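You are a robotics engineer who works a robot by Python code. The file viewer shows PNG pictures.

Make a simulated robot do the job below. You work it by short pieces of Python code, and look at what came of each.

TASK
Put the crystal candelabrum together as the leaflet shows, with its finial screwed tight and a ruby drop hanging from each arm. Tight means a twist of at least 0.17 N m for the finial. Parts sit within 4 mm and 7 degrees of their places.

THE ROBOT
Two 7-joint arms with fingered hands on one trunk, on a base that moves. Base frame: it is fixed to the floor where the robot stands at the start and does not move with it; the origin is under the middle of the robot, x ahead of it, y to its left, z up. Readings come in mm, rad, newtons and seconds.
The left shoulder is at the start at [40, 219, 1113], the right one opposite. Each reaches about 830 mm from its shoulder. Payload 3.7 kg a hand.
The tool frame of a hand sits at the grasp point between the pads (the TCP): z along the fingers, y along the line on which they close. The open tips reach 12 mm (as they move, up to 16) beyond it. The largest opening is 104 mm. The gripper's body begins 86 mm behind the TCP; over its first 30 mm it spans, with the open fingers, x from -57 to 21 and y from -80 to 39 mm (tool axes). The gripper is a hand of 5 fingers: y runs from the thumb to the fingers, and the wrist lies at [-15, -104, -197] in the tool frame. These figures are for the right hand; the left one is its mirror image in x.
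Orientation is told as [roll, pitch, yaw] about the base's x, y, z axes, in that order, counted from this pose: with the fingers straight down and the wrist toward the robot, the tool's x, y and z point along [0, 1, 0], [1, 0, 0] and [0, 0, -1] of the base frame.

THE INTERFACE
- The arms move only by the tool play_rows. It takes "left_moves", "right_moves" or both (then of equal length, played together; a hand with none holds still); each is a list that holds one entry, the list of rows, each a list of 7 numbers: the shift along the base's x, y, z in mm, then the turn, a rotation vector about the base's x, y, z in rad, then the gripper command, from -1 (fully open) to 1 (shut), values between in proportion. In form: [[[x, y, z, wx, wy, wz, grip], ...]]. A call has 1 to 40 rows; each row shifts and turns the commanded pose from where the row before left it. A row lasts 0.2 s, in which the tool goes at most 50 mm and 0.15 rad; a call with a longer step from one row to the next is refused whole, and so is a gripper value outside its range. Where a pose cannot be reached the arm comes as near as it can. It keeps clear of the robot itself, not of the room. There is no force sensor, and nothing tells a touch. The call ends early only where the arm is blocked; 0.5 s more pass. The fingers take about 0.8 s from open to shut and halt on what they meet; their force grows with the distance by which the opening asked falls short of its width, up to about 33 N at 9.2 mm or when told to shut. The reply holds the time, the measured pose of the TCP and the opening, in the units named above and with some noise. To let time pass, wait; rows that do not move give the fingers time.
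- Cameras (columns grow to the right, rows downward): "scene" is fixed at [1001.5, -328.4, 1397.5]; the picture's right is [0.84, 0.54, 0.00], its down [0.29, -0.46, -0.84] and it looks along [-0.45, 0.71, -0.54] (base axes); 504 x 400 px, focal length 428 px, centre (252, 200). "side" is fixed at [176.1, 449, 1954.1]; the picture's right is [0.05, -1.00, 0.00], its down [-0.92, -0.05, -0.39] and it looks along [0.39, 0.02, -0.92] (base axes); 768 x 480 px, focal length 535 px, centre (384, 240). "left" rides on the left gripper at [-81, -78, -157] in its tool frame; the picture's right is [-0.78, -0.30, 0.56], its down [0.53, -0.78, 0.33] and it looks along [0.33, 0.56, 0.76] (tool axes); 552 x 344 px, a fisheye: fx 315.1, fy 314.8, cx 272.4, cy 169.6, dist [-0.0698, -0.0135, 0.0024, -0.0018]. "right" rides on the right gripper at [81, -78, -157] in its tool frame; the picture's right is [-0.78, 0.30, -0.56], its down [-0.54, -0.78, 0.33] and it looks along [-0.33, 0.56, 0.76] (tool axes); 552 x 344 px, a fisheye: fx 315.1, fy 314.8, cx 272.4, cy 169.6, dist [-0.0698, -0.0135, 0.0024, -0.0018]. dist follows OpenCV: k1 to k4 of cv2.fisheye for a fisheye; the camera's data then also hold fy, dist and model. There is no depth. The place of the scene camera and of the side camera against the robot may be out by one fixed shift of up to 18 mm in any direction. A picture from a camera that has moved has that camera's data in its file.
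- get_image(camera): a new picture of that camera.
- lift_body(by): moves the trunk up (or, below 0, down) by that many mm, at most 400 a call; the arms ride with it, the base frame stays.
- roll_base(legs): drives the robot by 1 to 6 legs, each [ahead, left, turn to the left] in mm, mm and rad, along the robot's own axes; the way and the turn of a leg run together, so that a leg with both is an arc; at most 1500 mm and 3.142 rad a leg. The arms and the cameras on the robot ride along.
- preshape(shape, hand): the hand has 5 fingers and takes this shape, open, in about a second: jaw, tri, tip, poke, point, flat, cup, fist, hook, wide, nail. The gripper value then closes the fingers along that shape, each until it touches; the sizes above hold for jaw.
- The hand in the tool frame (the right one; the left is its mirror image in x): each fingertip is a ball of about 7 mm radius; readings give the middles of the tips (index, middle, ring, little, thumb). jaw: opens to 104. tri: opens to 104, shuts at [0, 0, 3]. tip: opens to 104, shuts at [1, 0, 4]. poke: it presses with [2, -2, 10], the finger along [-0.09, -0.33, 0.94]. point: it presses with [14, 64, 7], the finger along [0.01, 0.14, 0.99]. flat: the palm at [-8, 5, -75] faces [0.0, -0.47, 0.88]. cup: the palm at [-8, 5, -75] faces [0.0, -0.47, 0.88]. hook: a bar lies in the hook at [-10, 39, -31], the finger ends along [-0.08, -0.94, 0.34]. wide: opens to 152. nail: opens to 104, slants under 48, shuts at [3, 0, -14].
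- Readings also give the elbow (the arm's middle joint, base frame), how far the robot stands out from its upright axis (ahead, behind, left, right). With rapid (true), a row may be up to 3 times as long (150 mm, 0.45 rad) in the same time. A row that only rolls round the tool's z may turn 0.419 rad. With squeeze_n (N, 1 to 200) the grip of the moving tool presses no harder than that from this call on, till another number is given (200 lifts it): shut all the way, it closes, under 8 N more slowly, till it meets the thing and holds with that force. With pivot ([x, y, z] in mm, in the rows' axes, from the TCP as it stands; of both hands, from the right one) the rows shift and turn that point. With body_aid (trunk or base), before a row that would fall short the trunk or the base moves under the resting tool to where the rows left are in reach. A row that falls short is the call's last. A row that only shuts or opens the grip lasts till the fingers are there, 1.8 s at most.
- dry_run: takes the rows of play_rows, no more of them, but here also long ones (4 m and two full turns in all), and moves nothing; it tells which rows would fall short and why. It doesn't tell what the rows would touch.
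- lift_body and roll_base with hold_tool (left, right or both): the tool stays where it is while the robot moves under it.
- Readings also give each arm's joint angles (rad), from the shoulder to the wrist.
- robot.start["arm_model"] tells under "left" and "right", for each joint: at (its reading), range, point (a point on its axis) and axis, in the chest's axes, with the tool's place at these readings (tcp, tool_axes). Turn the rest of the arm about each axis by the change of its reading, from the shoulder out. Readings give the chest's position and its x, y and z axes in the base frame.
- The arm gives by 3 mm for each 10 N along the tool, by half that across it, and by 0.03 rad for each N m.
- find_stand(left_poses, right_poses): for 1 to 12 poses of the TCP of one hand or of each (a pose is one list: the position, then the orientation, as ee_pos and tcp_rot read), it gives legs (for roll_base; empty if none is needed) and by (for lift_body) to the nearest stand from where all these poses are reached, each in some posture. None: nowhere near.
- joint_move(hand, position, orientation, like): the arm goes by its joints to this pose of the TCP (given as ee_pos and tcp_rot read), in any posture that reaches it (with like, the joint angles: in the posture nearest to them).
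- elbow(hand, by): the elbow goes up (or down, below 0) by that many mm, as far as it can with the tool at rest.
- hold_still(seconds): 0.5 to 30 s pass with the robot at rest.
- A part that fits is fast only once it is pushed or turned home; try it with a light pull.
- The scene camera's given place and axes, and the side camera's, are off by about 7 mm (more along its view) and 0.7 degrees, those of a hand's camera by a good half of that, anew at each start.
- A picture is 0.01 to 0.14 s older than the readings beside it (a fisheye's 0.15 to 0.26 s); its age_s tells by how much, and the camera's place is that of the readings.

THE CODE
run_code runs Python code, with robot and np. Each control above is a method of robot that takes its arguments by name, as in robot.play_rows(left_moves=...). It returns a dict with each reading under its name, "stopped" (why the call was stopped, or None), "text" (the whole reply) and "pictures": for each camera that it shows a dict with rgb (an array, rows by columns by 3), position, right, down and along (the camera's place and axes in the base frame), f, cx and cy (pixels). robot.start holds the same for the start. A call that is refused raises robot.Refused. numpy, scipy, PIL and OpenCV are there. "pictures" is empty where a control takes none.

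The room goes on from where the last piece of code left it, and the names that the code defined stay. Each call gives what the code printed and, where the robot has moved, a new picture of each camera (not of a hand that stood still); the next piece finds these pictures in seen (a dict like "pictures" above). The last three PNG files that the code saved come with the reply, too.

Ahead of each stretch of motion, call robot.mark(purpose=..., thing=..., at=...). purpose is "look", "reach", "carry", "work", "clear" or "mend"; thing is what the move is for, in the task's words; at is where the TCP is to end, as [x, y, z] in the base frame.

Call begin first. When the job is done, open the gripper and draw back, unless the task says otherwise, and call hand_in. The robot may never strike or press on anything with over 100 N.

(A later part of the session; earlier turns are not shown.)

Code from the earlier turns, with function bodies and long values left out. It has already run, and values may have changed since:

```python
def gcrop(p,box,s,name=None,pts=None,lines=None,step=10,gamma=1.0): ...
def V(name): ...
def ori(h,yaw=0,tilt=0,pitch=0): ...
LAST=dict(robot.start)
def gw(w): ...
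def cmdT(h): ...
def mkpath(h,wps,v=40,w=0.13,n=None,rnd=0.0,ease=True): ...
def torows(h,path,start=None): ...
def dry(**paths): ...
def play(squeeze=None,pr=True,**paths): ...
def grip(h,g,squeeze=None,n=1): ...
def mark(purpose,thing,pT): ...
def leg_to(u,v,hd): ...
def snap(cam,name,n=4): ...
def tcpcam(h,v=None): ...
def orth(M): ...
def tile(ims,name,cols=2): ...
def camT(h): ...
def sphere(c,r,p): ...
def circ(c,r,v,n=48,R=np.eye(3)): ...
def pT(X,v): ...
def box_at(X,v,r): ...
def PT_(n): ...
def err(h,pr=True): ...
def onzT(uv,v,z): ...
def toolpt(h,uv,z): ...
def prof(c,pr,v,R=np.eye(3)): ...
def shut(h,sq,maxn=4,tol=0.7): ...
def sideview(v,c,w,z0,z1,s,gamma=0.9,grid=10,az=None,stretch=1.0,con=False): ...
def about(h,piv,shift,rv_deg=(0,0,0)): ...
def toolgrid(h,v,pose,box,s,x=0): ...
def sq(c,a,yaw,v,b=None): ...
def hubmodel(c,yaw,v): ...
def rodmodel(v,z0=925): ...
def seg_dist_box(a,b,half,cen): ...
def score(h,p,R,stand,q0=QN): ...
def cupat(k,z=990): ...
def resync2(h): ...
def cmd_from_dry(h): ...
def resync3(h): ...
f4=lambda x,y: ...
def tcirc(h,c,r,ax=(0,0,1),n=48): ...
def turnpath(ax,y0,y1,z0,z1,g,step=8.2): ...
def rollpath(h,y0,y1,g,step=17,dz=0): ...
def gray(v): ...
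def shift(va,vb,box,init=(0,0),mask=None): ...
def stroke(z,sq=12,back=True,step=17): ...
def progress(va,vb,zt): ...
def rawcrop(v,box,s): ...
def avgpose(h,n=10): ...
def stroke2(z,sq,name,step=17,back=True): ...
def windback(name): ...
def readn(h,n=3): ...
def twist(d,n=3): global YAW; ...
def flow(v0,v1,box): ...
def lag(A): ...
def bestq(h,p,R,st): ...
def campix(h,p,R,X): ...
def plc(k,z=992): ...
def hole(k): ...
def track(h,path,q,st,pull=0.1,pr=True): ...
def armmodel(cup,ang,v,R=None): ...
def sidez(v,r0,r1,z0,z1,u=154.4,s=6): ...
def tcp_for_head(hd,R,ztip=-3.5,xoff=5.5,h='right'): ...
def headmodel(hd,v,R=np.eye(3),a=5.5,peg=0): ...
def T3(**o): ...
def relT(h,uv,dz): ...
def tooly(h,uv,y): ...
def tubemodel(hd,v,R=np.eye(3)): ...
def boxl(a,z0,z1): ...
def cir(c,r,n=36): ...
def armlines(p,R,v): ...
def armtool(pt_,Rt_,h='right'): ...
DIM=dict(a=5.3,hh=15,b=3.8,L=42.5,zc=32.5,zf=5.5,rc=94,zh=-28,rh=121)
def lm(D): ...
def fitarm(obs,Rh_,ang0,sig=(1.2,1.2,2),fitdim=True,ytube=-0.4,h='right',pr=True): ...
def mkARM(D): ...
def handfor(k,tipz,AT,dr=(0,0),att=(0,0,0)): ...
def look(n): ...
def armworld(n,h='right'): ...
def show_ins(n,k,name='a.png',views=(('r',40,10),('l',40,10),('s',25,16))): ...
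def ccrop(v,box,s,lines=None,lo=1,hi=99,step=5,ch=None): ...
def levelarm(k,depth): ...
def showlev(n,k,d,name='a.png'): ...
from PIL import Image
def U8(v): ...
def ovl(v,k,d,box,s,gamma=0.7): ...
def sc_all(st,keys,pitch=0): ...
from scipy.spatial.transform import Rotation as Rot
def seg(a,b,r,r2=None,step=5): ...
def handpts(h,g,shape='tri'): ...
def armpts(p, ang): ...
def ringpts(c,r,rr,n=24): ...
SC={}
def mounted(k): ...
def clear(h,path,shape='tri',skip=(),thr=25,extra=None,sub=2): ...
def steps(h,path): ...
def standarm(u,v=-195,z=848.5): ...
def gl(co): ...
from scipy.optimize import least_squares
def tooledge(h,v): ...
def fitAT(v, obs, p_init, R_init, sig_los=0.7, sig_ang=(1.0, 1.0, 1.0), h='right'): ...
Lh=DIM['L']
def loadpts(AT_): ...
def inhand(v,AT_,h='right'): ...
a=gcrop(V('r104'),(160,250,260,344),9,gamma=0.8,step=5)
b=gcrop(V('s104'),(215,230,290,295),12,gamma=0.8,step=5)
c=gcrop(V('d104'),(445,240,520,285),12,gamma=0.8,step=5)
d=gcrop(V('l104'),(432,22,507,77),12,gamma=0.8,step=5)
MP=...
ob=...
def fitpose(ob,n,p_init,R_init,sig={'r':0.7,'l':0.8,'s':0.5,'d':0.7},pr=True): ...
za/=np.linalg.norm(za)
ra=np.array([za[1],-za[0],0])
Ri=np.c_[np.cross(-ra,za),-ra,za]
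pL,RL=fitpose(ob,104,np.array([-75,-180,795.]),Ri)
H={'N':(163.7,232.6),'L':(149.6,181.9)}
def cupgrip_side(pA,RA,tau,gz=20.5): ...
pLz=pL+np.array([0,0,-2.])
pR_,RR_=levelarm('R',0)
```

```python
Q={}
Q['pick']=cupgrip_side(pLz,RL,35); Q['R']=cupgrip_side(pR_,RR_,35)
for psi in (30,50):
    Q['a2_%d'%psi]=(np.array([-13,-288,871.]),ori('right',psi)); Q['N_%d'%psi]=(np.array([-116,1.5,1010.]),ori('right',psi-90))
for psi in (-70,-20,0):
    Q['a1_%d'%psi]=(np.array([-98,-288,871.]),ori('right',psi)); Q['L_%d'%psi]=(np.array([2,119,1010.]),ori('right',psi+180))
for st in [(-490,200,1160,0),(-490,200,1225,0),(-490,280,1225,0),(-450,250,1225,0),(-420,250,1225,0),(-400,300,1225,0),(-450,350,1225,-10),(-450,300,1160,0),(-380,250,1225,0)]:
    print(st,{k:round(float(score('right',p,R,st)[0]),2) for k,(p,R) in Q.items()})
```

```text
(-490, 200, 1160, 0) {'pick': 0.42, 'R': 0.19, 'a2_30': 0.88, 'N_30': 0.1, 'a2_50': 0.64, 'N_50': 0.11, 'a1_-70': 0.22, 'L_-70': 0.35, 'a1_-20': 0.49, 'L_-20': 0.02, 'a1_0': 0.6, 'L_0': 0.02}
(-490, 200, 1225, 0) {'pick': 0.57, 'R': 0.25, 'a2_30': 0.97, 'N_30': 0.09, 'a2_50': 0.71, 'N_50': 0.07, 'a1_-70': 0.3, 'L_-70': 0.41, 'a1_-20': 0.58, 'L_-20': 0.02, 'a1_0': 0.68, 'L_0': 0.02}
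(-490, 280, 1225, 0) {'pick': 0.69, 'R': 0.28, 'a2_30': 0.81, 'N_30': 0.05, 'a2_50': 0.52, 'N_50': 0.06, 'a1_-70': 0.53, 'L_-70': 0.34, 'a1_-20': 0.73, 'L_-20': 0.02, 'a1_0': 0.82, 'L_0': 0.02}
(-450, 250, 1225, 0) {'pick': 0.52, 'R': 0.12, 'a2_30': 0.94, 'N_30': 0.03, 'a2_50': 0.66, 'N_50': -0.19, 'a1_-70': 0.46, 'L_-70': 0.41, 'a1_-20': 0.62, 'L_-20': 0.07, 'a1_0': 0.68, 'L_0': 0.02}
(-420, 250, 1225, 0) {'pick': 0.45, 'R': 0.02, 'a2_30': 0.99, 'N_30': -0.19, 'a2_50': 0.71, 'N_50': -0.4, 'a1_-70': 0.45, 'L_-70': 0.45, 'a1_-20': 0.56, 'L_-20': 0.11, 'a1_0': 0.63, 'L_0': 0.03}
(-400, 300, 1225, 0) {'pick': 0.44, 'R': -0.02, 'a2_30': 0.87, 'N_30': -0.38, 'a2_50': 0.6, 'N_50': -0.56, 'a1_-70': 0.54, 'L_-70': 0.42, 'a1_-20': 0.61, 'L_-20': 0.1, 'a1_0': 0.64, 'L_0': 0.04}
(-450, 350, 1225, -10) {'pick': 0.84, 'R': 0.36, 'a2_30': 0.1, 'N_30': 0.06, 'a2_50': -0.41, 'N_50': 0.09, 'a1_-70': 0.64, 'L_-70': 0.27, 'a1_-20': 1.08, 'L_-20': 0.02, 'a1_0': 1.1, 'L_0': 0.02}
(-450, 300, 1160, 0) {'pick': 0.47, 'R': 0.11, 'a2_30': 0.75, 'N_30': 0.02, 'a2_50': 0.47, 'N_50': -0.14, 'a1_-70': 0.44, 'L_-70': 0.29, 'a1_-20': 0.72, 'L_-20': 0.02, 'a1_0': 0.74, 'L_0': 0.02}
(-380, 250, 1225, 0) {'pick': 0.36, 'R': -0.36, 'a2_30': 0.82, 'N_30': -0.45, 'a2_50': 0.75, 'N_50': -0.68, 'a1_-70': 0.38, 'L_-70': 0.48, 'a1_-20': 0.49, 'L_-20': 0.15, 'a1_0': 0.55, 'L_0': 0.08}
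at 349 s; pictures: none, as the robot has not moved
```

```python
Q={k:v for k,v in Q.items() if k in('pick','R','a2_30','N_30','a2_50','N_50','a1_-70','L_-70')}
Q['a1_-85']=(np.array([-98,-288,871.]),ori('right',-85)); Q['L_-85']=(np.array([2,119,1010.]),ori('right',95))
for st in [(-540,200,1160,0),(-540,200,1225,0),(-540,250,1225,0),(-540,250,1160,0),(-530,280,1200,-10),(-570,220,1200,0),(-520,250,1200,-8)]:
    print(st,{k:round(float(score('right',p,R,st)[0]),2) for k,(p,R) in Q.items()})
st=(-535,230,1200,0)
for k,(p,R) in Q.items(): print(k,score('right',p,R,st))
```

```text
(-540, 200, 1160, 0) {'pick': 0.58, 'R': 0.34, 'a2_30': 0.79, 'N_30': 0.12, 'a2_50': 0.57, 'N_50': 0.13, 'a1_-70': 0.18, 'L_-70': 0.28, 'a1_-85': 0.06, 'L_-85': 0.41}
(-540, 200, 1225, 0) {'pick': 0.73, 'R': 0.42, 'a2_30': 0.89, 'N_30': 0.1, 'a2_50': 0.65, 'N_50': 0.1, 'a1_-70': 0.3, 'L_-70': 0.35, 'a1_-85': 0.13, 'L_-85': 0.49}
(-540, 250, 1225, 0) {'pick': 0.8, 'R': 0.44, 'a2_30': 0.79, 'N_30': 0.06, 'a2_50': 0.2, 'N_50': 0.09, 'a1_-70': 0.43, 'L_-70': 0.3, 'a1_-85': 0.24, 'L_-85': 0.44}
(-540, 250, 1160, 0) {'pick': 0.65, 'R': 0.38, 'a2_30': 0.72, 'N_30': 0.08, 'a2_50': 0.49, 'N_50': 0.1, 'a1_-70': 0.32, 'L_-70': 0.23, 'a1_-85': 0.11, 'L_-85': 0.37}
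(-530, 280, 1200, -10) {'pick': 0.89, 'R': 0.51, 'a2_30': 0.32, 'N_30': 0.12, 'a2_50': -0.35, 'N_50': 0.13, 'a1_-70': 0.42, 'L_-70': 0.22, 'a1_-85': 0.27, 'L_-85': 0.37}
(-570, 220, 1200, 0) {'pick': 0.8, 'R': 0.46, 'a2_30': 0.8, 'N_30': 0.08, 'a2_50': 0.31, 'N_50': 0.1, 'a1_-70': 0.31, 'L_-70': 0.26, 'a1_-85': 0.15, 'L_-85': 0.41}
(-520, 250, 1200, -8) {'pick': 0.77, 'R': 0.46, 'a2_30': 0.75, 'N_30': 0.09, 'a2_50': 0.19, 'N_50': 0.13, 'a1_-70': 0.35, 'L_-70': 0.27, 'a1_-85': 0.18, 'L_-85': 0.42}
pick (np.float64(0.6884872816131291), array([ 0.24,  1.  , -0.56,  1.82,  0.59, -0.65, -0.19]))
R (np.float64(0.3890478879711723), array([ 0.35,  0.07,  0.02,  2.12, -0.57, -1.54,  1.62]))
a2_30 (np.float64(0.8137636094219229), array([ 0.65,  1.  , -0.36,  1.02,  1.48, -1.19, -0.89]))
N_30 (np.float64(0.08744262432811412), array([ 1.81,  0.76, -1.78,  2.16,  1.25, -1.92,  2.37]))
a2_50 (np.float64(0.5738806908951137), array([ 0.89,  0.9 , -0.44,  0.68,  1.52, -1.43, -1.37]))
N_50 (np.float64(0.09713646933476316), array([ 1.57,  0.89, -1.51,  2.27,  1.02, -1.91,  1.96]))
a1_-70 (np.float64(0.3317686969942466), array([ 0.24,  0.97, -0.17,  1.76,  0.36, -1.68,  1.37]))
L_-70 (np.float64(0.30203798098520296), array([ 1.33,  0.4 , -0.98,  1.06,  1.76, -1.71, -1.26]))
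a1_-85 (np.float64(0.13374429178582603), array([ 0.34,  0.8 , -0.12,  1.68,  0.17, -1.87,  1.43]))
L_-85 (np.float64(0.43888350271460586), array([ 1.27,  0.48, -0.94,  1.23,  1.69, -1.57, -0.97]))
at 349 s; pictures: none, as the robot has not moved
```

```python
def armpts_pose(p,R):
    A=np.r_[armpts(np.zeros(3),-90),seg((0,0,-15),(0,0,-36),4.5)]
    return np.c_[A[:,:3]@R.T+p,A[:,3]]
SC['lying']=armpts_pose(pLz,RL)
for i,u in ((1,-97.6),(2,-12.6),(3,70),(4,153)): SC['stand%d'%i]=np.array([[u+a,-195+b,z,4] for a in(-8,0,8) for b in (-8,0,8) for z in (795,805,815,828)])
SC['stops']=np.r_[seg((-38,-68,795),(38,-68,795),5),seg((-68,-38,795),(-68,38,795),5),seg((-38,68,795),(38,68,795),5),seg((68,-38,795),(68,38,795),5)]
pk,Rk=cupgrip_side(pLz,RL,35)
prek=pk-45*Rk[:,2]
g=gw(42)
p0_,Rn=cmdT('right')
def slerp(Ra,Rb,s): return Rot.from_rotvec(s*Rot.from_matrix(Rb@Ra.T).as_rotvec()).as_matrix()@Ra
wr=[(np.array([-8,-100,1000.]),slerp(Rn,Rk,0.12),g),(np.array([-48,-118,925.]),slerp(Rn,Rk,0.75),g),(prek,Rk,g)]
pb=mkpath('right',wr,v=25,w=0.12,rnd=0.8)
print(pk,prek,steps('right',pb)); clear('right',pb,thr=40)
clear('right',pb+[(pk,Rk,g)],thr=40)
dry(right=pb+[(pk,Rk,g)])
print(campix('right',prek,Rk,pLz+RL@MP['cup']))
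```

```text
[ -29.86 -102.36  812.26] [-47.72 -88.9  851.31] (24.0, 0.116)
right 12 rows; close: {'finial': (21.2, 'index', 1), 'crystal': (18.0, 'index', 1), 'hub': (19.1, 'index', 11), 'column': (29.0, 'index', 12), 'marble': (23.8, 'index', 12), 'lying': (31.6, 'index', 12), 'stops': (40.0, 'index', 12)}
right 13 rows; close: {'mat': (11.3, 'index', 13), 'finial': (21.2, 'index', 1), 'crystal': (18.0, 'index', 1), 'hub': (19.1, 'index', 11), 'column': (28.6, 'index', 13), 'marble': (3.2, 'index', 13), 'lying': (7.2, 'middle', 13), 'stops': (4.7, 'index', 13)}
(array([227., 233.]), array([-212.,  -40.,  941.]))
at 349 s; pictures: scene, side
```

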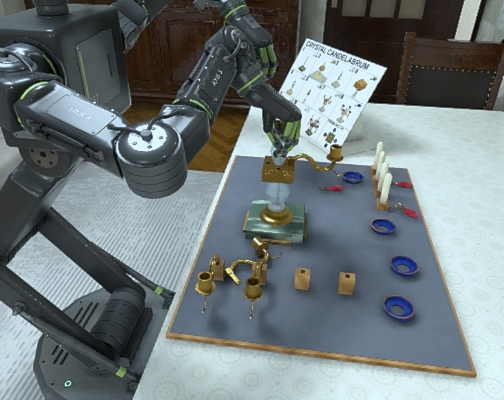

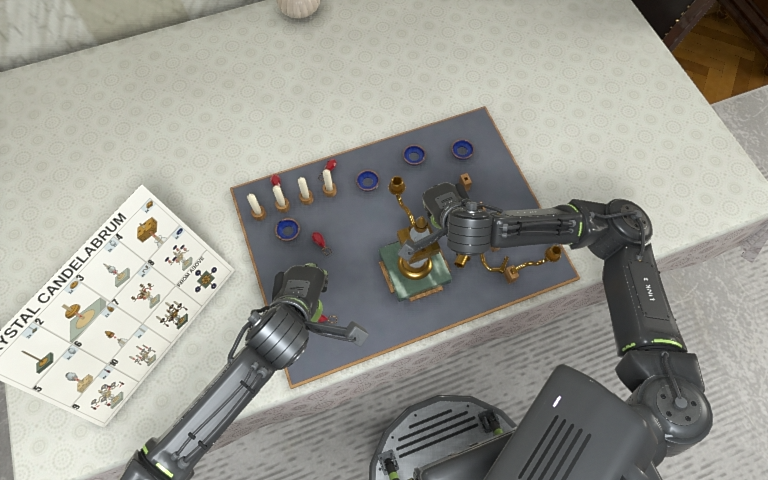

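```python
print(dry(right=pb+[(pk,Rk,g)]).split('\n')[0])
mark('mend','arm',prek)
play(right=pb)
look(105); err('right')
a=gcrop(V('r105'),(150,140,340,300),8,lines=armlines(pLz,RL,'r105'),gamma=0.8); a.save('a105.png')
```

```text
every row is in reach
t=352.8 right T [-47.21 -91.12 850.7 ] d [ 0.5  -2.22 -0.61] drot [0.02 0.2  0.02] w 41.2 q [ 1.12  0.82 -1.62  2.24  0.22 -1.24  0.74] elb [-251. -399. 1051.] chest 1160.1
right cam-based TCP [-47.97 -91.02 851.32] err [-0.25 -2.12  0.02] [-0.15  0.09  0.17]
at 353 s; pictures: scene, right, side, a105.png
```

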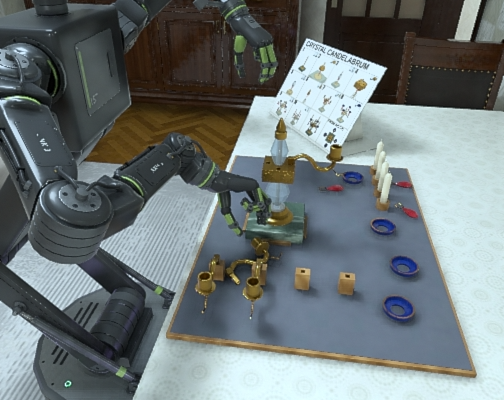

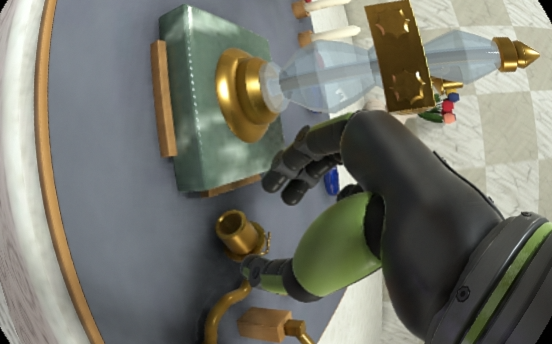

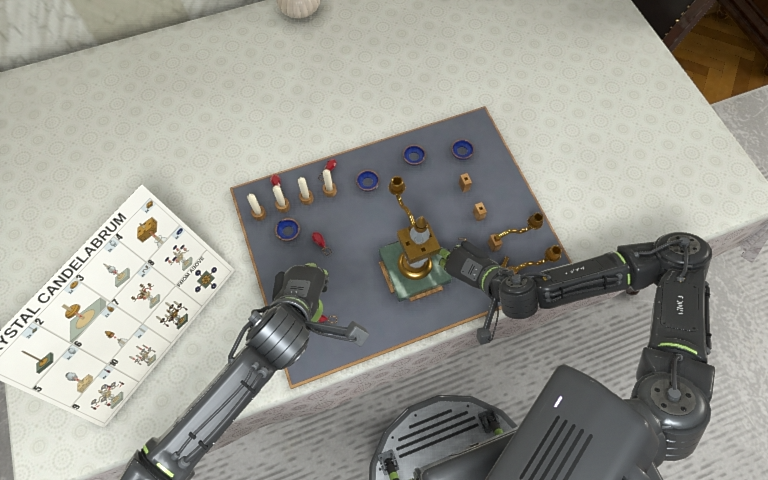

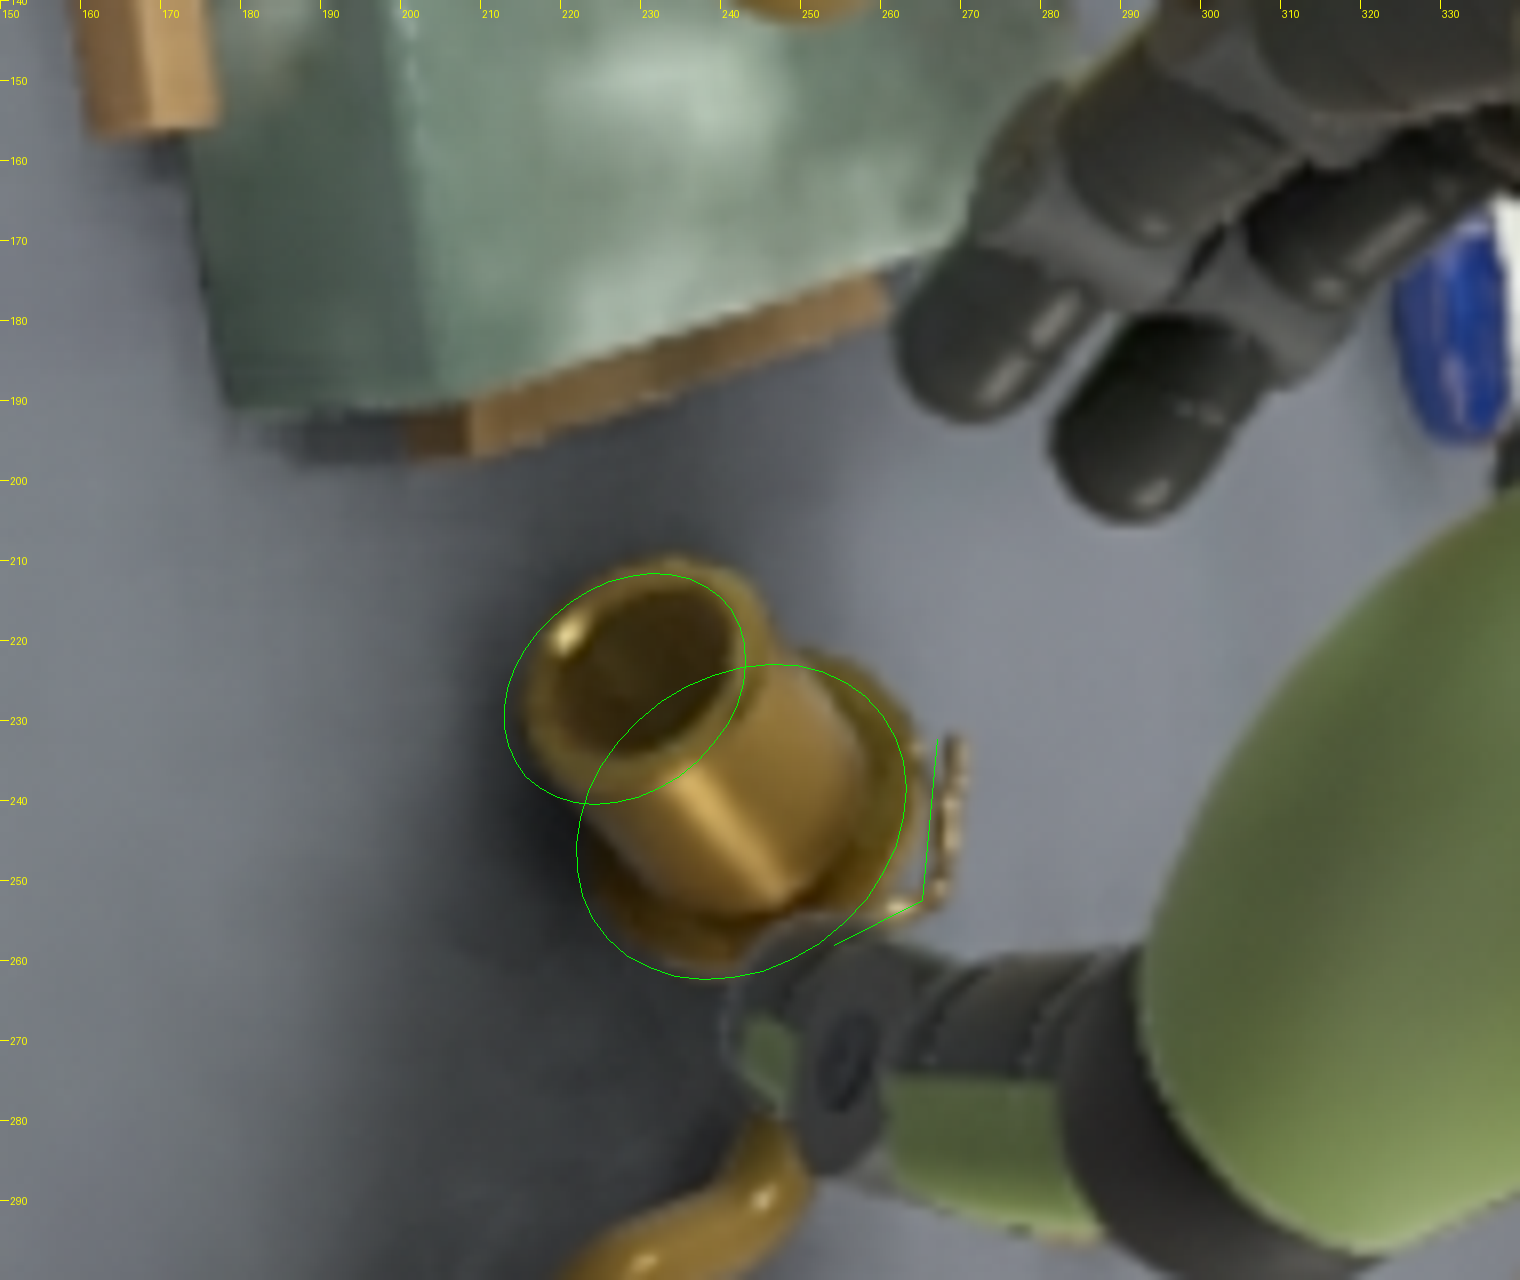

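```python
pk,Rk=cupgrip_side(pL,RL,35)
tgt=pk+np.array([0.2,1.2,0.2])
mark('mend','arm',tgt)
pb=mkpath('right',[(tgt,Rk,gw(38))],v=10)
play(right=pb)
look(106); err('right'); print(pk, LAST['right_fingertips'])
a=gcrop(V('r106'),(200,140,350,290),7,lines=armlines(pL,RL,'r106'),gamma=0.8)
b=gcrop(V('r105'),(410,55,480,125),15,gamma=0.8,step=5)
tile([a,b],'a106.png',2)
```

```text
t=354.7 right T [ -28.73 -100.24  823.3 ] d [0.93 0.92 8.84] drot [0.01 0.04 0.07] w 38.9 q [ 1.07  0.83 -1.62  2.13  0.17 -1.12  0.73] elb [-250. -402. 1042.] chest 1160.1
right cam-based TCP [ -29.22 -100.26  823.31] err [0.44 0.9  8.85] [ 0.07 -0.08  0.17]
[ -29.86 -102.36  814.26] [[9.2, 26.0, 4.6], [-9.4, 25.5, 4.0], [-25.0, -6.8, -54.5], [-35.7, -7.9, -60.6], [-0.5, -27.0, 3.2]]
at 355 s; pictures: scene, right, left, side
```

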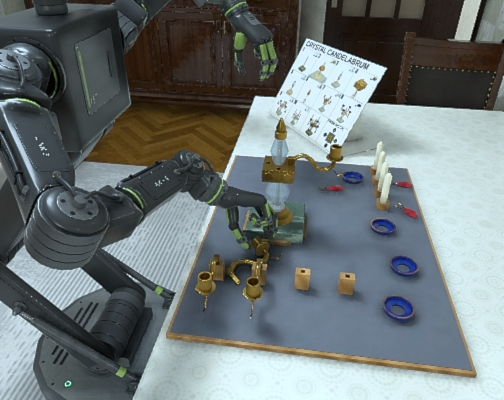

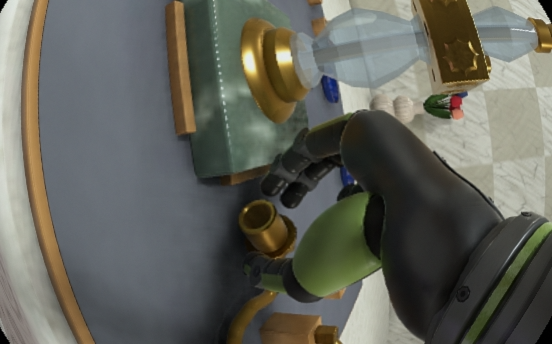

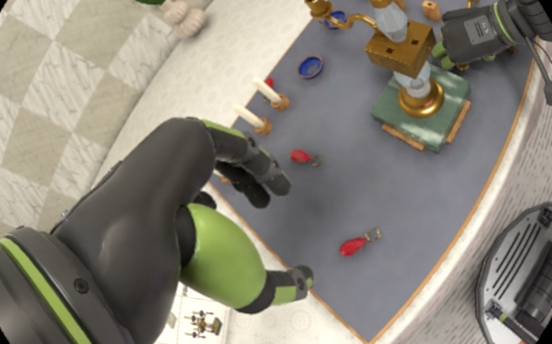

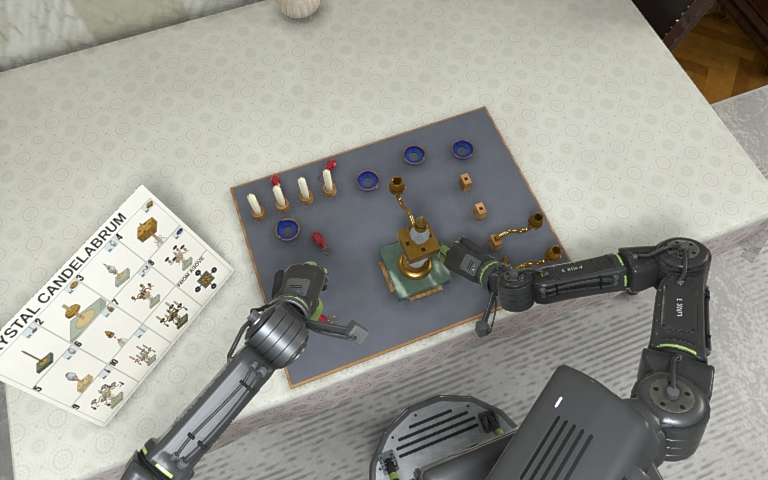

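```python
print(LAST['stopped']); print(LAST['text'][:900])
r_=robot.hold_still(seconds=0.5) if False else None
Image.open('a106.png').resize((1800,900)).save('b106.png')
c=gcrop(V('s106'),(200,170,300,290),9,gamma=0.8); d=gcrop(V('l106'),(410,0,552,110),7,gamma=0.8)
tile([c,d],'c106.png',2)
```

```text
None
time: 354.7
left_ee_pos: [438.3, 583.3, 1080.6]
left_tcp_rot: [0.003, -0.004, -0.006]
left_grip_width: 46.7
left_shape: tri
left_fingertips: [[-9.7, 29.9, 4.5], [8.6, 29.6, 4.6], [25.2, -7.1, -55.8], [36.0, -8.1, -62.5], [-0.8, -32.6, 3.0]]
left_joint angles: [2.477, 1.112, -2.142, 2.253, 1.613, -1.03, 0.71]
left_elbow: [81.1, 748.4, 1269.1]
right_ee_pos: [635.2, 304.5, 823.3]
right_tcp_rot: [-0.511, -0.097, 1.184]
right_grip_width: 38.9
right_shape: tri
right_fingertips: [[9.2, 26.0, 4.6], [-9.4, 25.5, 4.0], [-25.0, -6.8, -54.5], [-35.7, -7.9, -60.6], [-0.5, -27.0, 3.2]]
right_joint angles: [1.073, 0.826, -1.625, 2.129, 0.171, -1.124, 0.735]
right_elbow: [559.2, -61.7, 1042.3]
right joints allow a turn about the tool's z of: [2.094, -4.189]
trunk travel left (down, up): [-389.0, 83.0]
robot x, y, heading: [150.7, 238.3, 0.428]
stands out: [509.0, 351.0, 569.0, 502.0]
chest position: [15
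at 355 s; pictures: b106.png, c106.png
```

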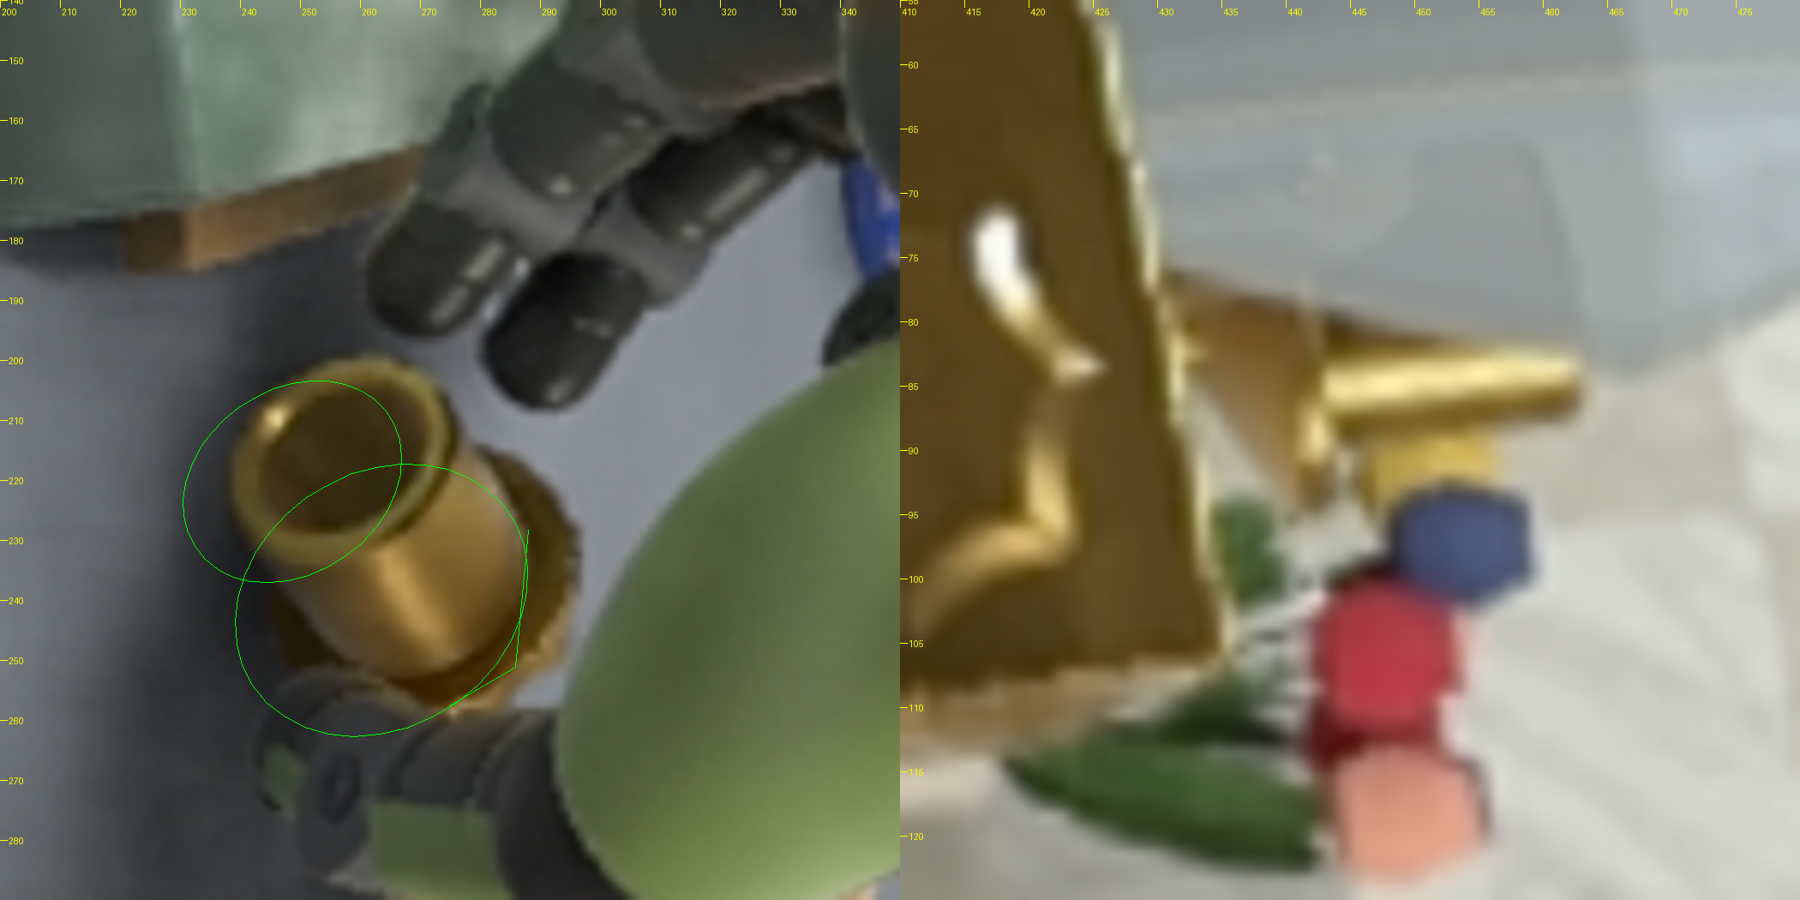

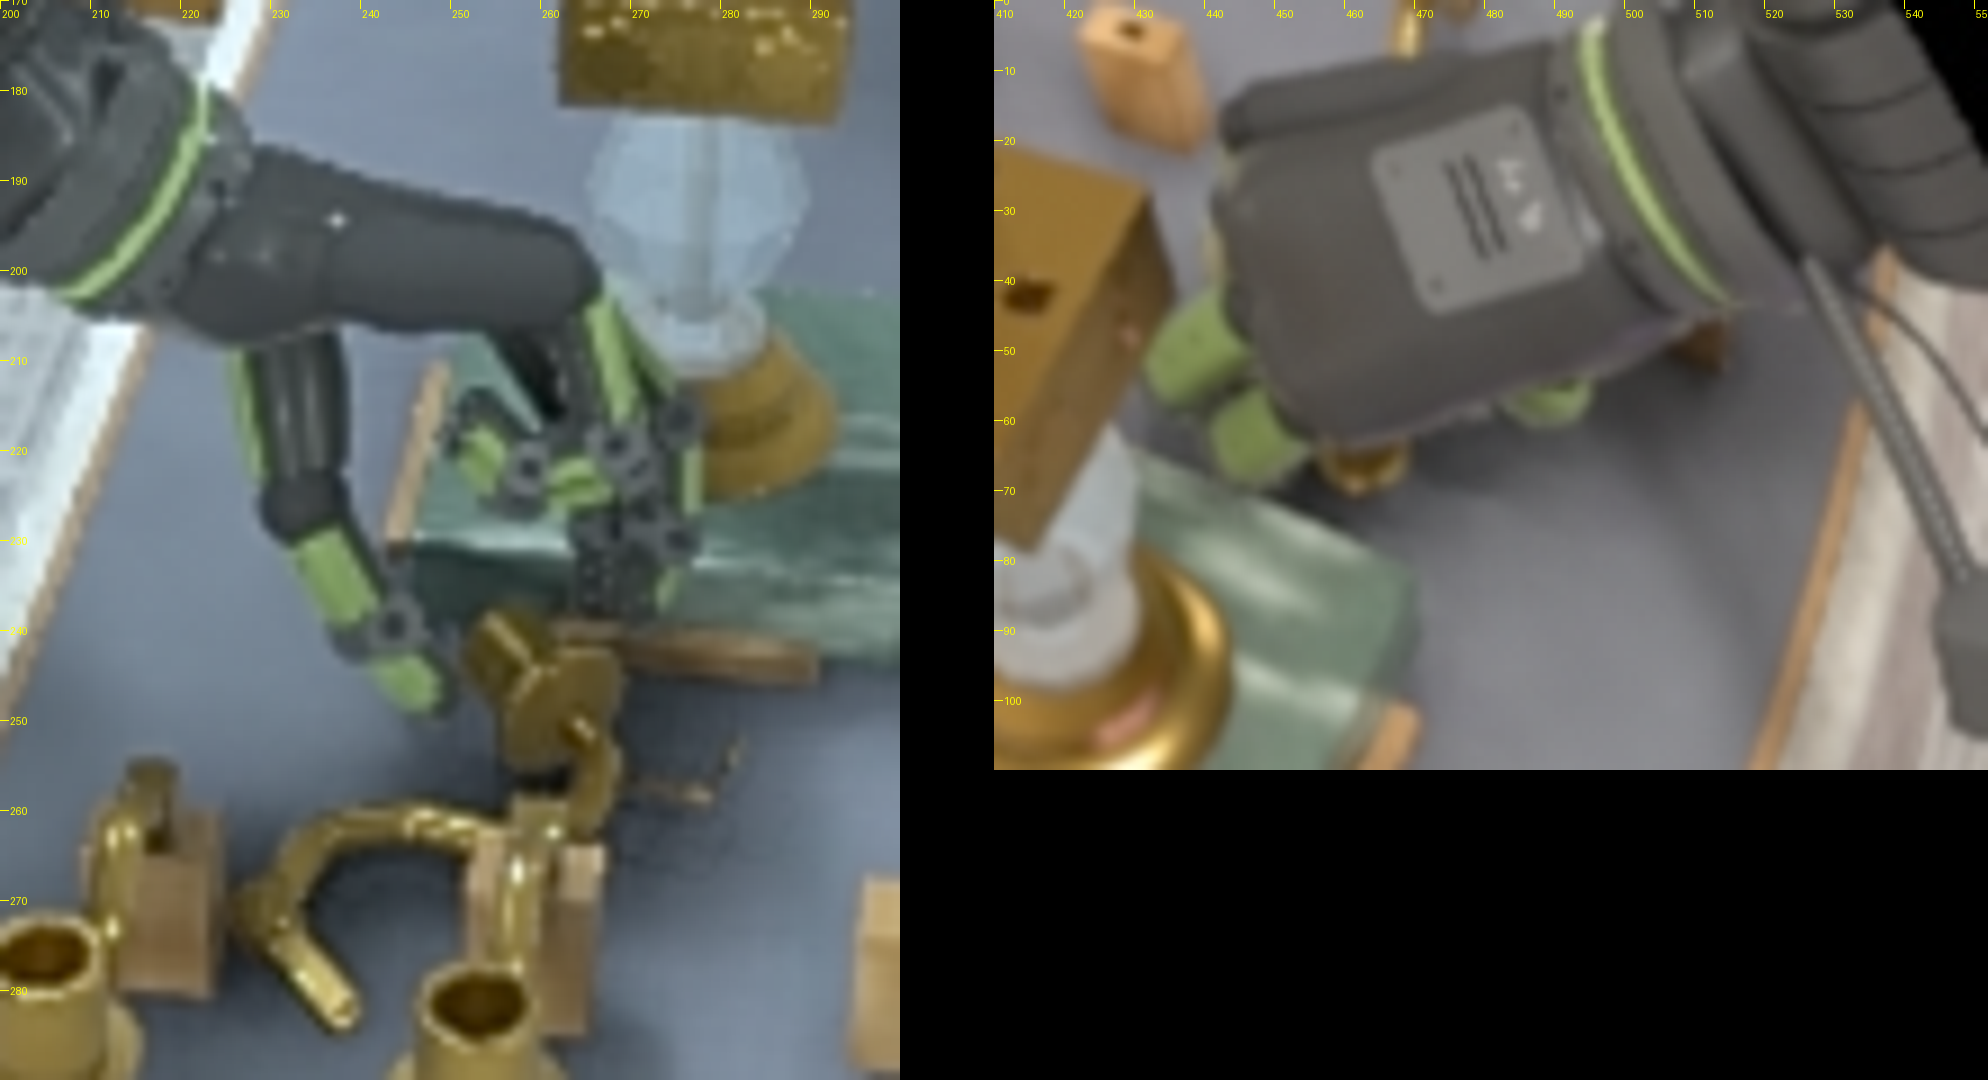

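View /workdir/runs/start0/a106.png

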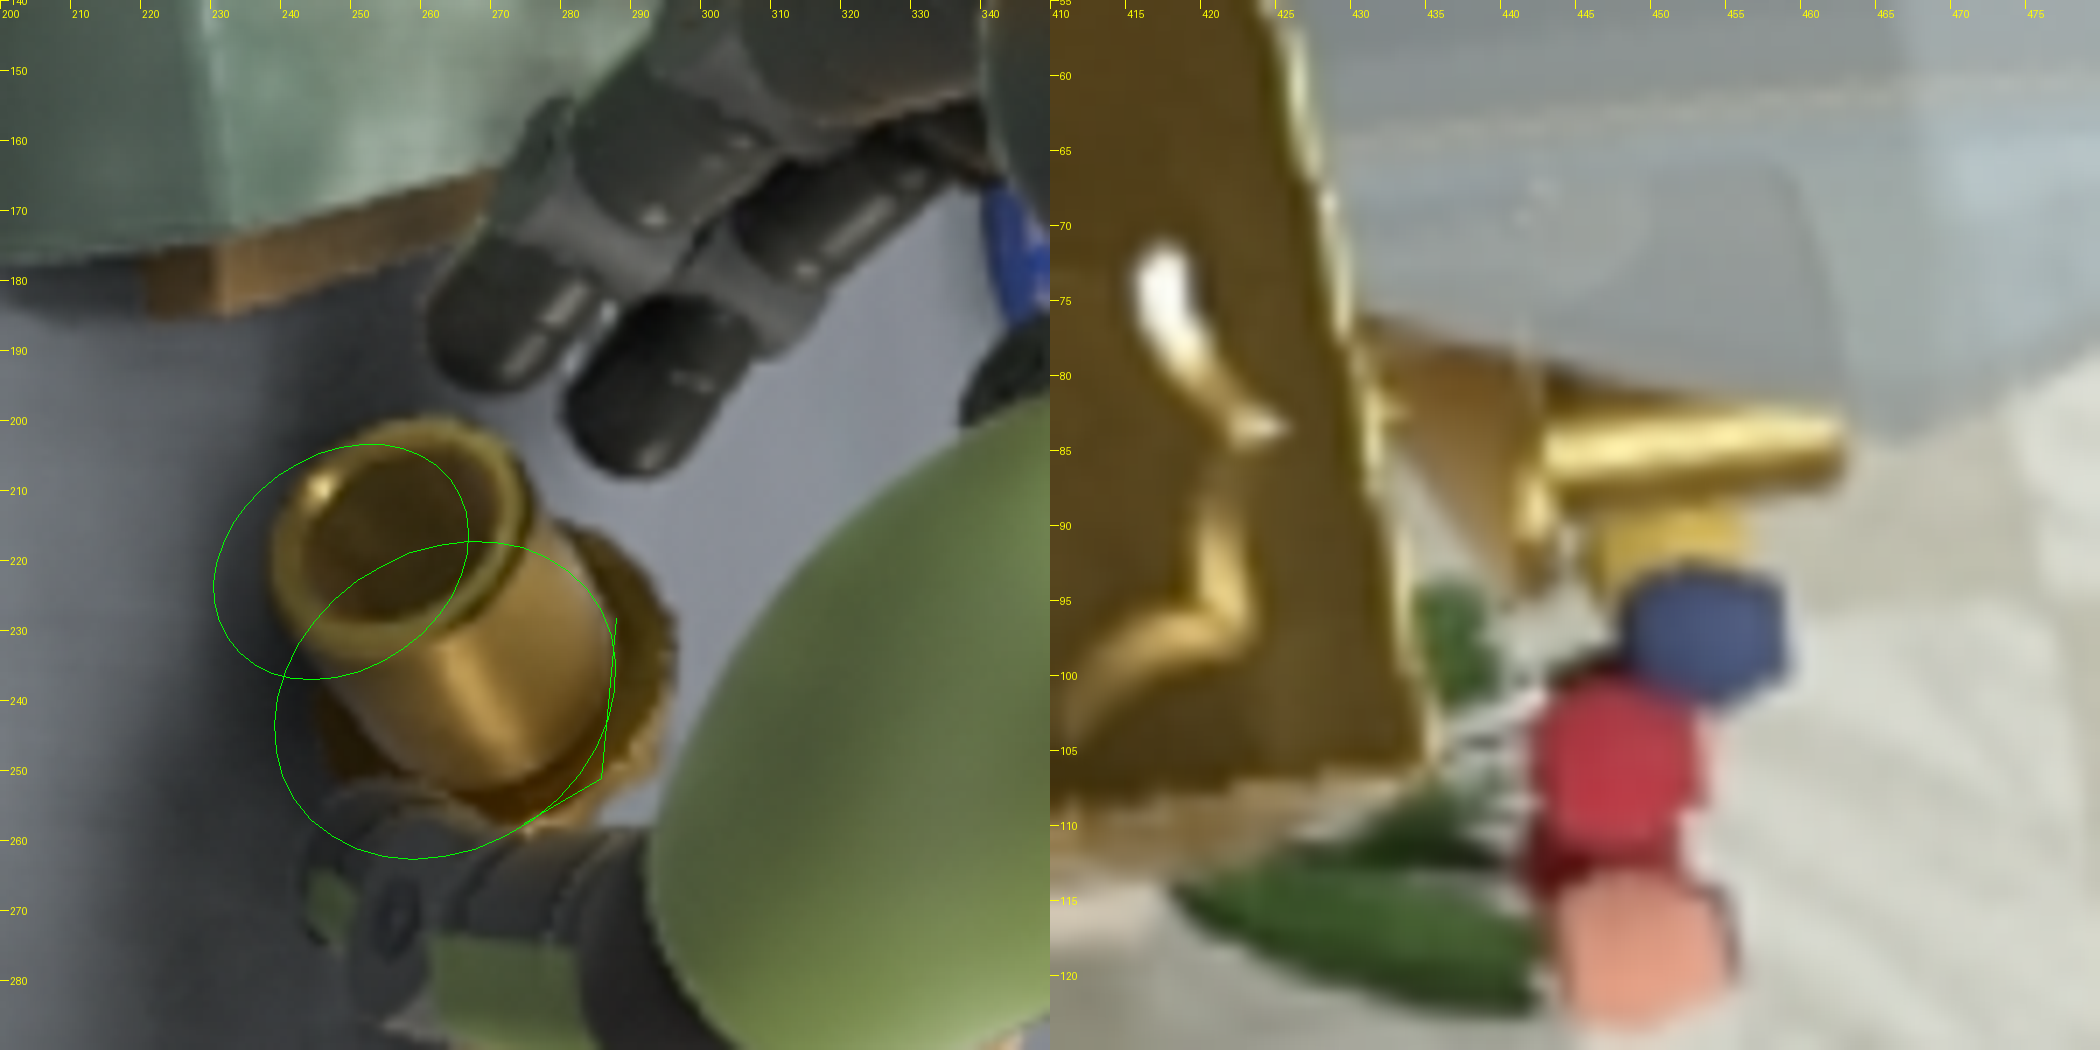

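```python
print('left pic flow',flow('l104','l106',(290,130,400,260)), tcpcam('left','l104')[0],tcpcam('left','l106')[0], tcpcam('left','l105')[0])
def fitshift(v,pts,sig=(1.0,1.0,6.0),sp=0.5):
    def res(x): return np.r_[np.concatenate([(np.array(pT(X+x,v))-np.array(uv))/sp for X,uv in pts]),x/np.array(sig)]
    s=least_squares(res,np.zeros(3)); return s.x,np.round(s.fun,1)
x,r_=fitshift('r106',[(pL+RL@MP['cup'],(257,216.5)),(pL+RL@MP['fl'],(270.5,237))]); print(x,r_)
tp,tR=tooledge('right','r106')
G=pL+x+RL@np.array([0,-DIM['rc'],20.5])
print('grip point in tool',tR.T@(G-tp),'want (0,0,3.5)')
print('move',G-3.5*tR[:,2]-tp)
```

```text
left pic flow (array([-0.63,  0.26], dtype=float32), 0.967) [ -91.5   237.85 1073.83] [ -90.6   237.48 1079.68] [ -91.71  235.64 1072.14]
[0.52 1.58 5.9 ] [-0.5  0.7  0.5 -0.3  0.5  1.6  1. ]
grip point in tool [ 1.26 -0.77  6.34] want (0,0,3.5)
move [-0.13 -0.53 -3.15]
at 355 s; pictures: none, as the robot has not moved
```

```python
p0_,Rk=cmdT('right')
tgt=p0_+np.array([-0.1,-0.5,-3.1])
mark('mend','arm',tgt)
play(right=[(tgt,Rk,gw(35))])
shut('right',22)
look(107); err('right')
a=gcrop(V('r107'),(210,150,340,280),8,lines=armlines(pL+x,RL,'r107'),gamma=0.8)
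b=gcrop(V('s107'),(215,215,290,295),12,gamma=0.8,step=5)
tile([a,b],'a107.png',2)
```

```text
t=355.4 right T [ -29.06 -102.62  811.3 ] d [ 0.71 -0.96 -0.06] drot [-0.1   0.16  0.01] w 32.7 q [ 1.05  0.82 -1.63  2.11  0.14 -1.11  0.74] elb [-260. -401. 1039.] chest 1160.1
widths [22.9, 22.5] [[7.7, 20.4, 4.1], [-8.7, 22.6, 3.6], [-24.8, -7.3, -63.8], [-35.1, -6.8, -69.5], [-0.3, -10.6, 2.1]]
t=357.4 right T [ -28.92 -102.57  811.8 ] d [ 0.84 -0.91  0.44] drot [-0.1   0.16 -0.1 ] w 22.5 q [ 1.05  0.82 -1.63  2.11  0.14 -1.11  0.74] elb [-252. -400. 1035.] chest 1160.1
right cam-based TCP [ -29.56 -103.32  811.83] err [ 0.21 -1.67  0.48] [-0.14  0.08  0.03]
at 357 s; pictures: scene, right, left, side
```

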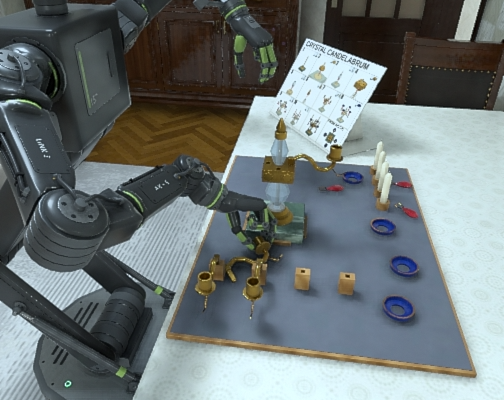

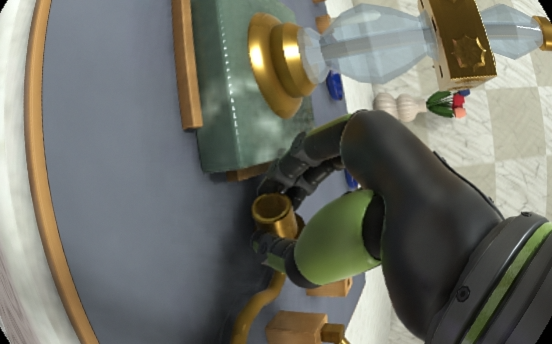

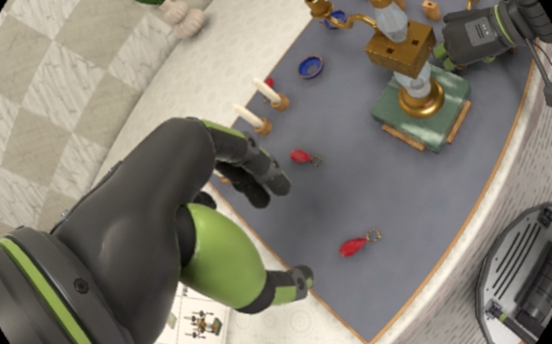

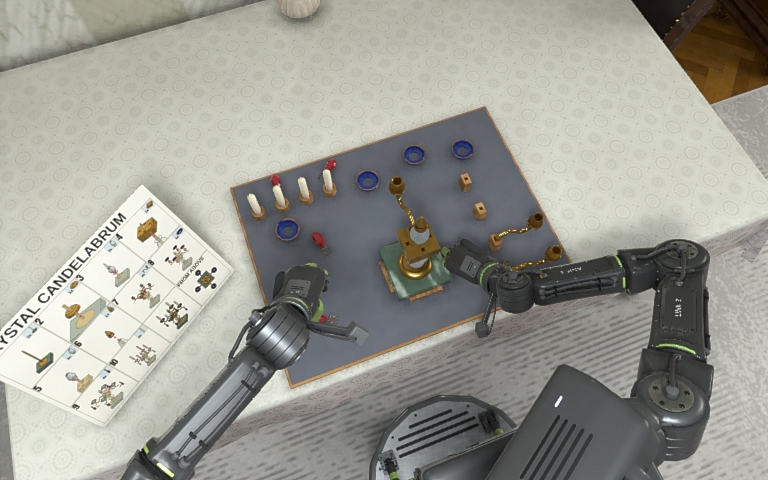

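View /workdir/runs/start0/a107.png

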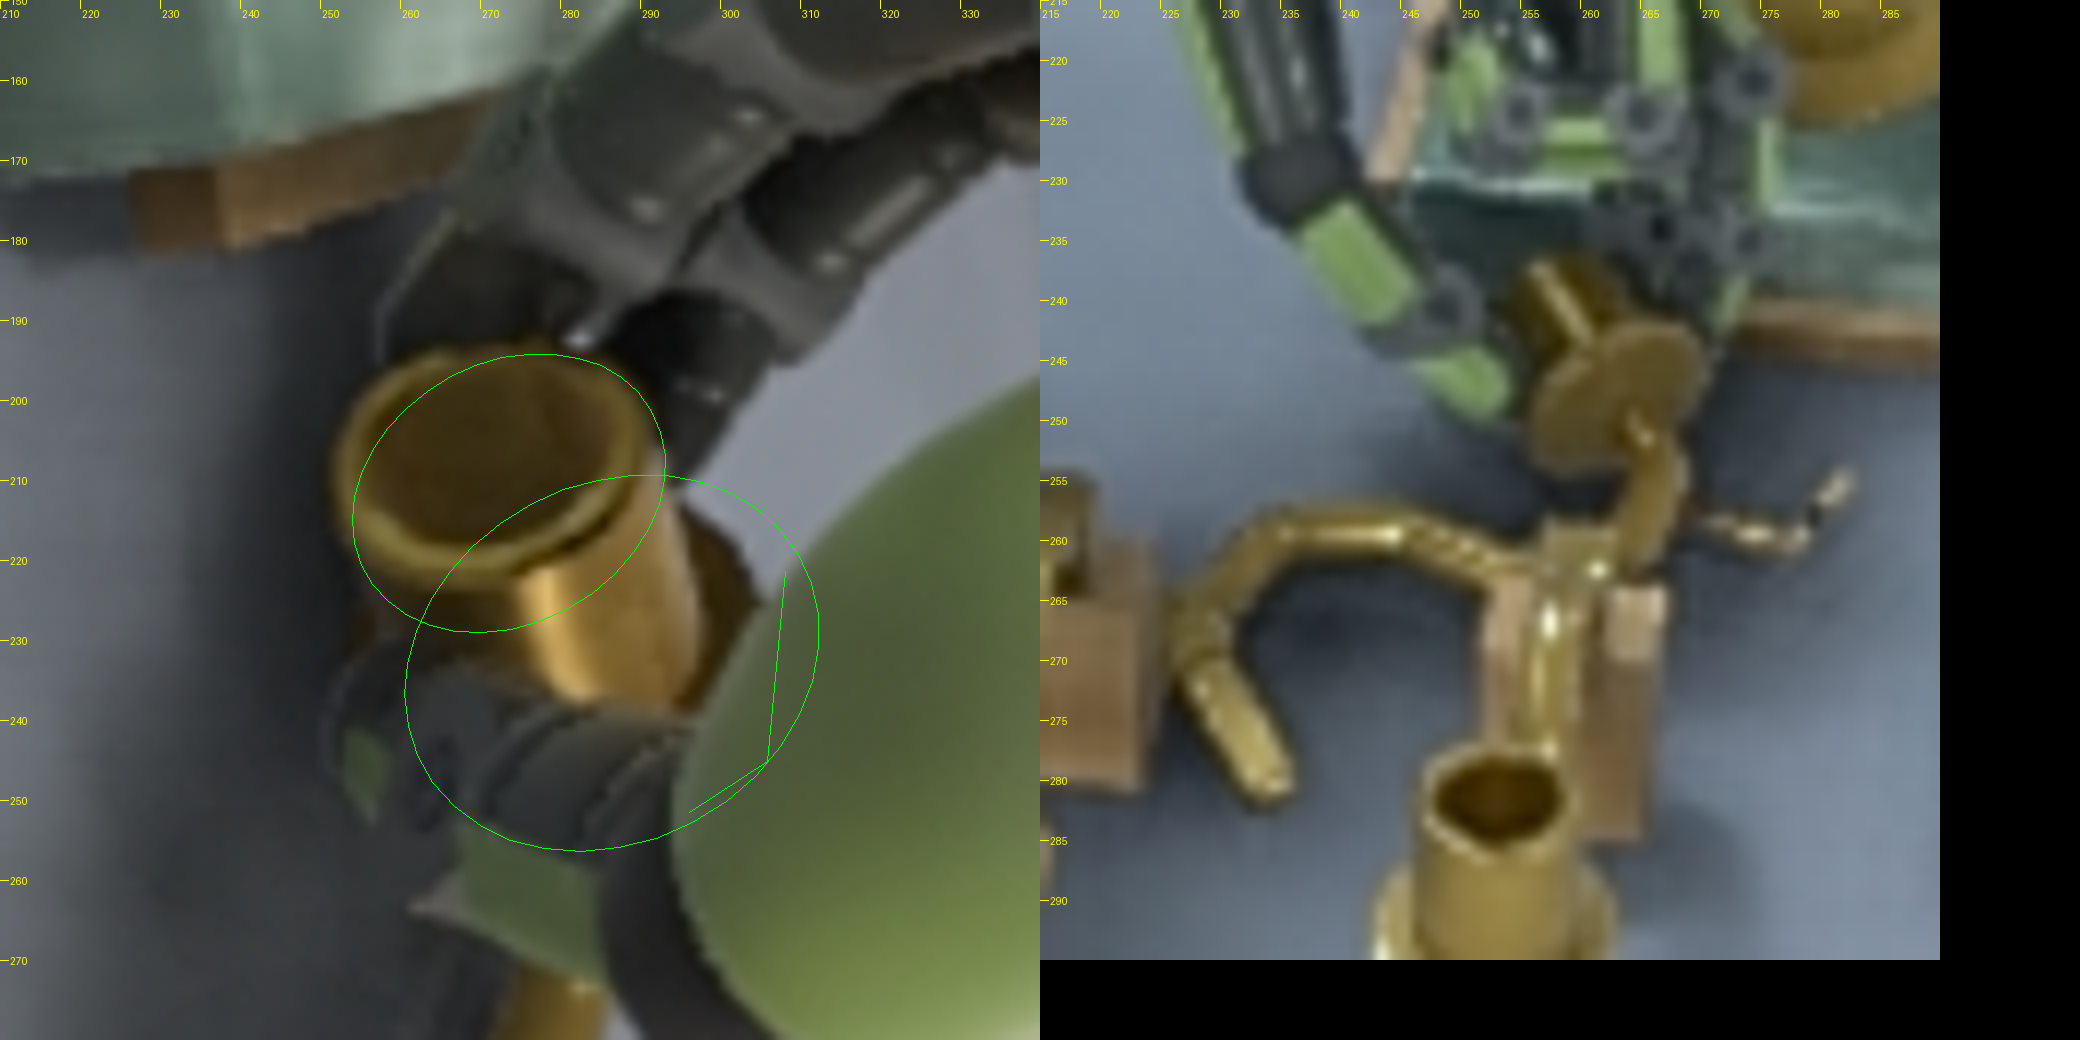

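```python
p0_,Rk=cmdT('right')
mark('mend','arm',p0_+np.array([4,0,75]))
pb=[(p0_+np.array(d),Rk,1.0) for d in [(1.5,1,2),(3,2,7),(4.5,2.5,15),(5,2.5,26),(5,2,38),(5,1.5,50),(5,1,62),(5,0.5,71),(5,0,75)]]
clear('right',pb,skip=('lying',))
play(right=pb)
look(108); err('right'); print(LAST['right_fingertips'])
print(flow('r107','r108',(255,195,295,235)))
a=gcrop(V('r108'),(190,170,340,344),6,gamma=0.8)
b=gcrop(V('s108'),(210,185,300,275),11,gamma=0.8,step=5)
tile([a,b],'a108.png',2)
```

```text
right 9 rows; close: {'mat': (9.4, 'index', 1), 'hub': (11.9, 'index', 6), 'marble': (8.7, 'index', 1), 'stops': (13.1, 'index', 1)}
t=359.5 right T [ -23.35 -101.93  887.5 ] d [ 1.41 -0.27  1.14] drot [-0.03 -0.    0.18] w 19.5 q [ 1.22  0.85 -1.56  2.22  0.37 -1.21  0.66] elb [-245. -407. 1075.] chest 1160.0
right cam-based TCP [ -23.66 -102.4   887.1 ] err [ 1.11 -0.74  0.75] [-0.1   0.15  0.26]
[[7.6, 16.2, 2.9], [-9.4, 19.7, 2.9], [-25.4, -4.0, -65.0], [-37.8, -6.3, -70.0], [0.9, -11.1, 1.9]]
(array([12.09,  6.04], dtype=float32), 0.626)
at 360 s; pictures: scene, right, side, a108.png
```

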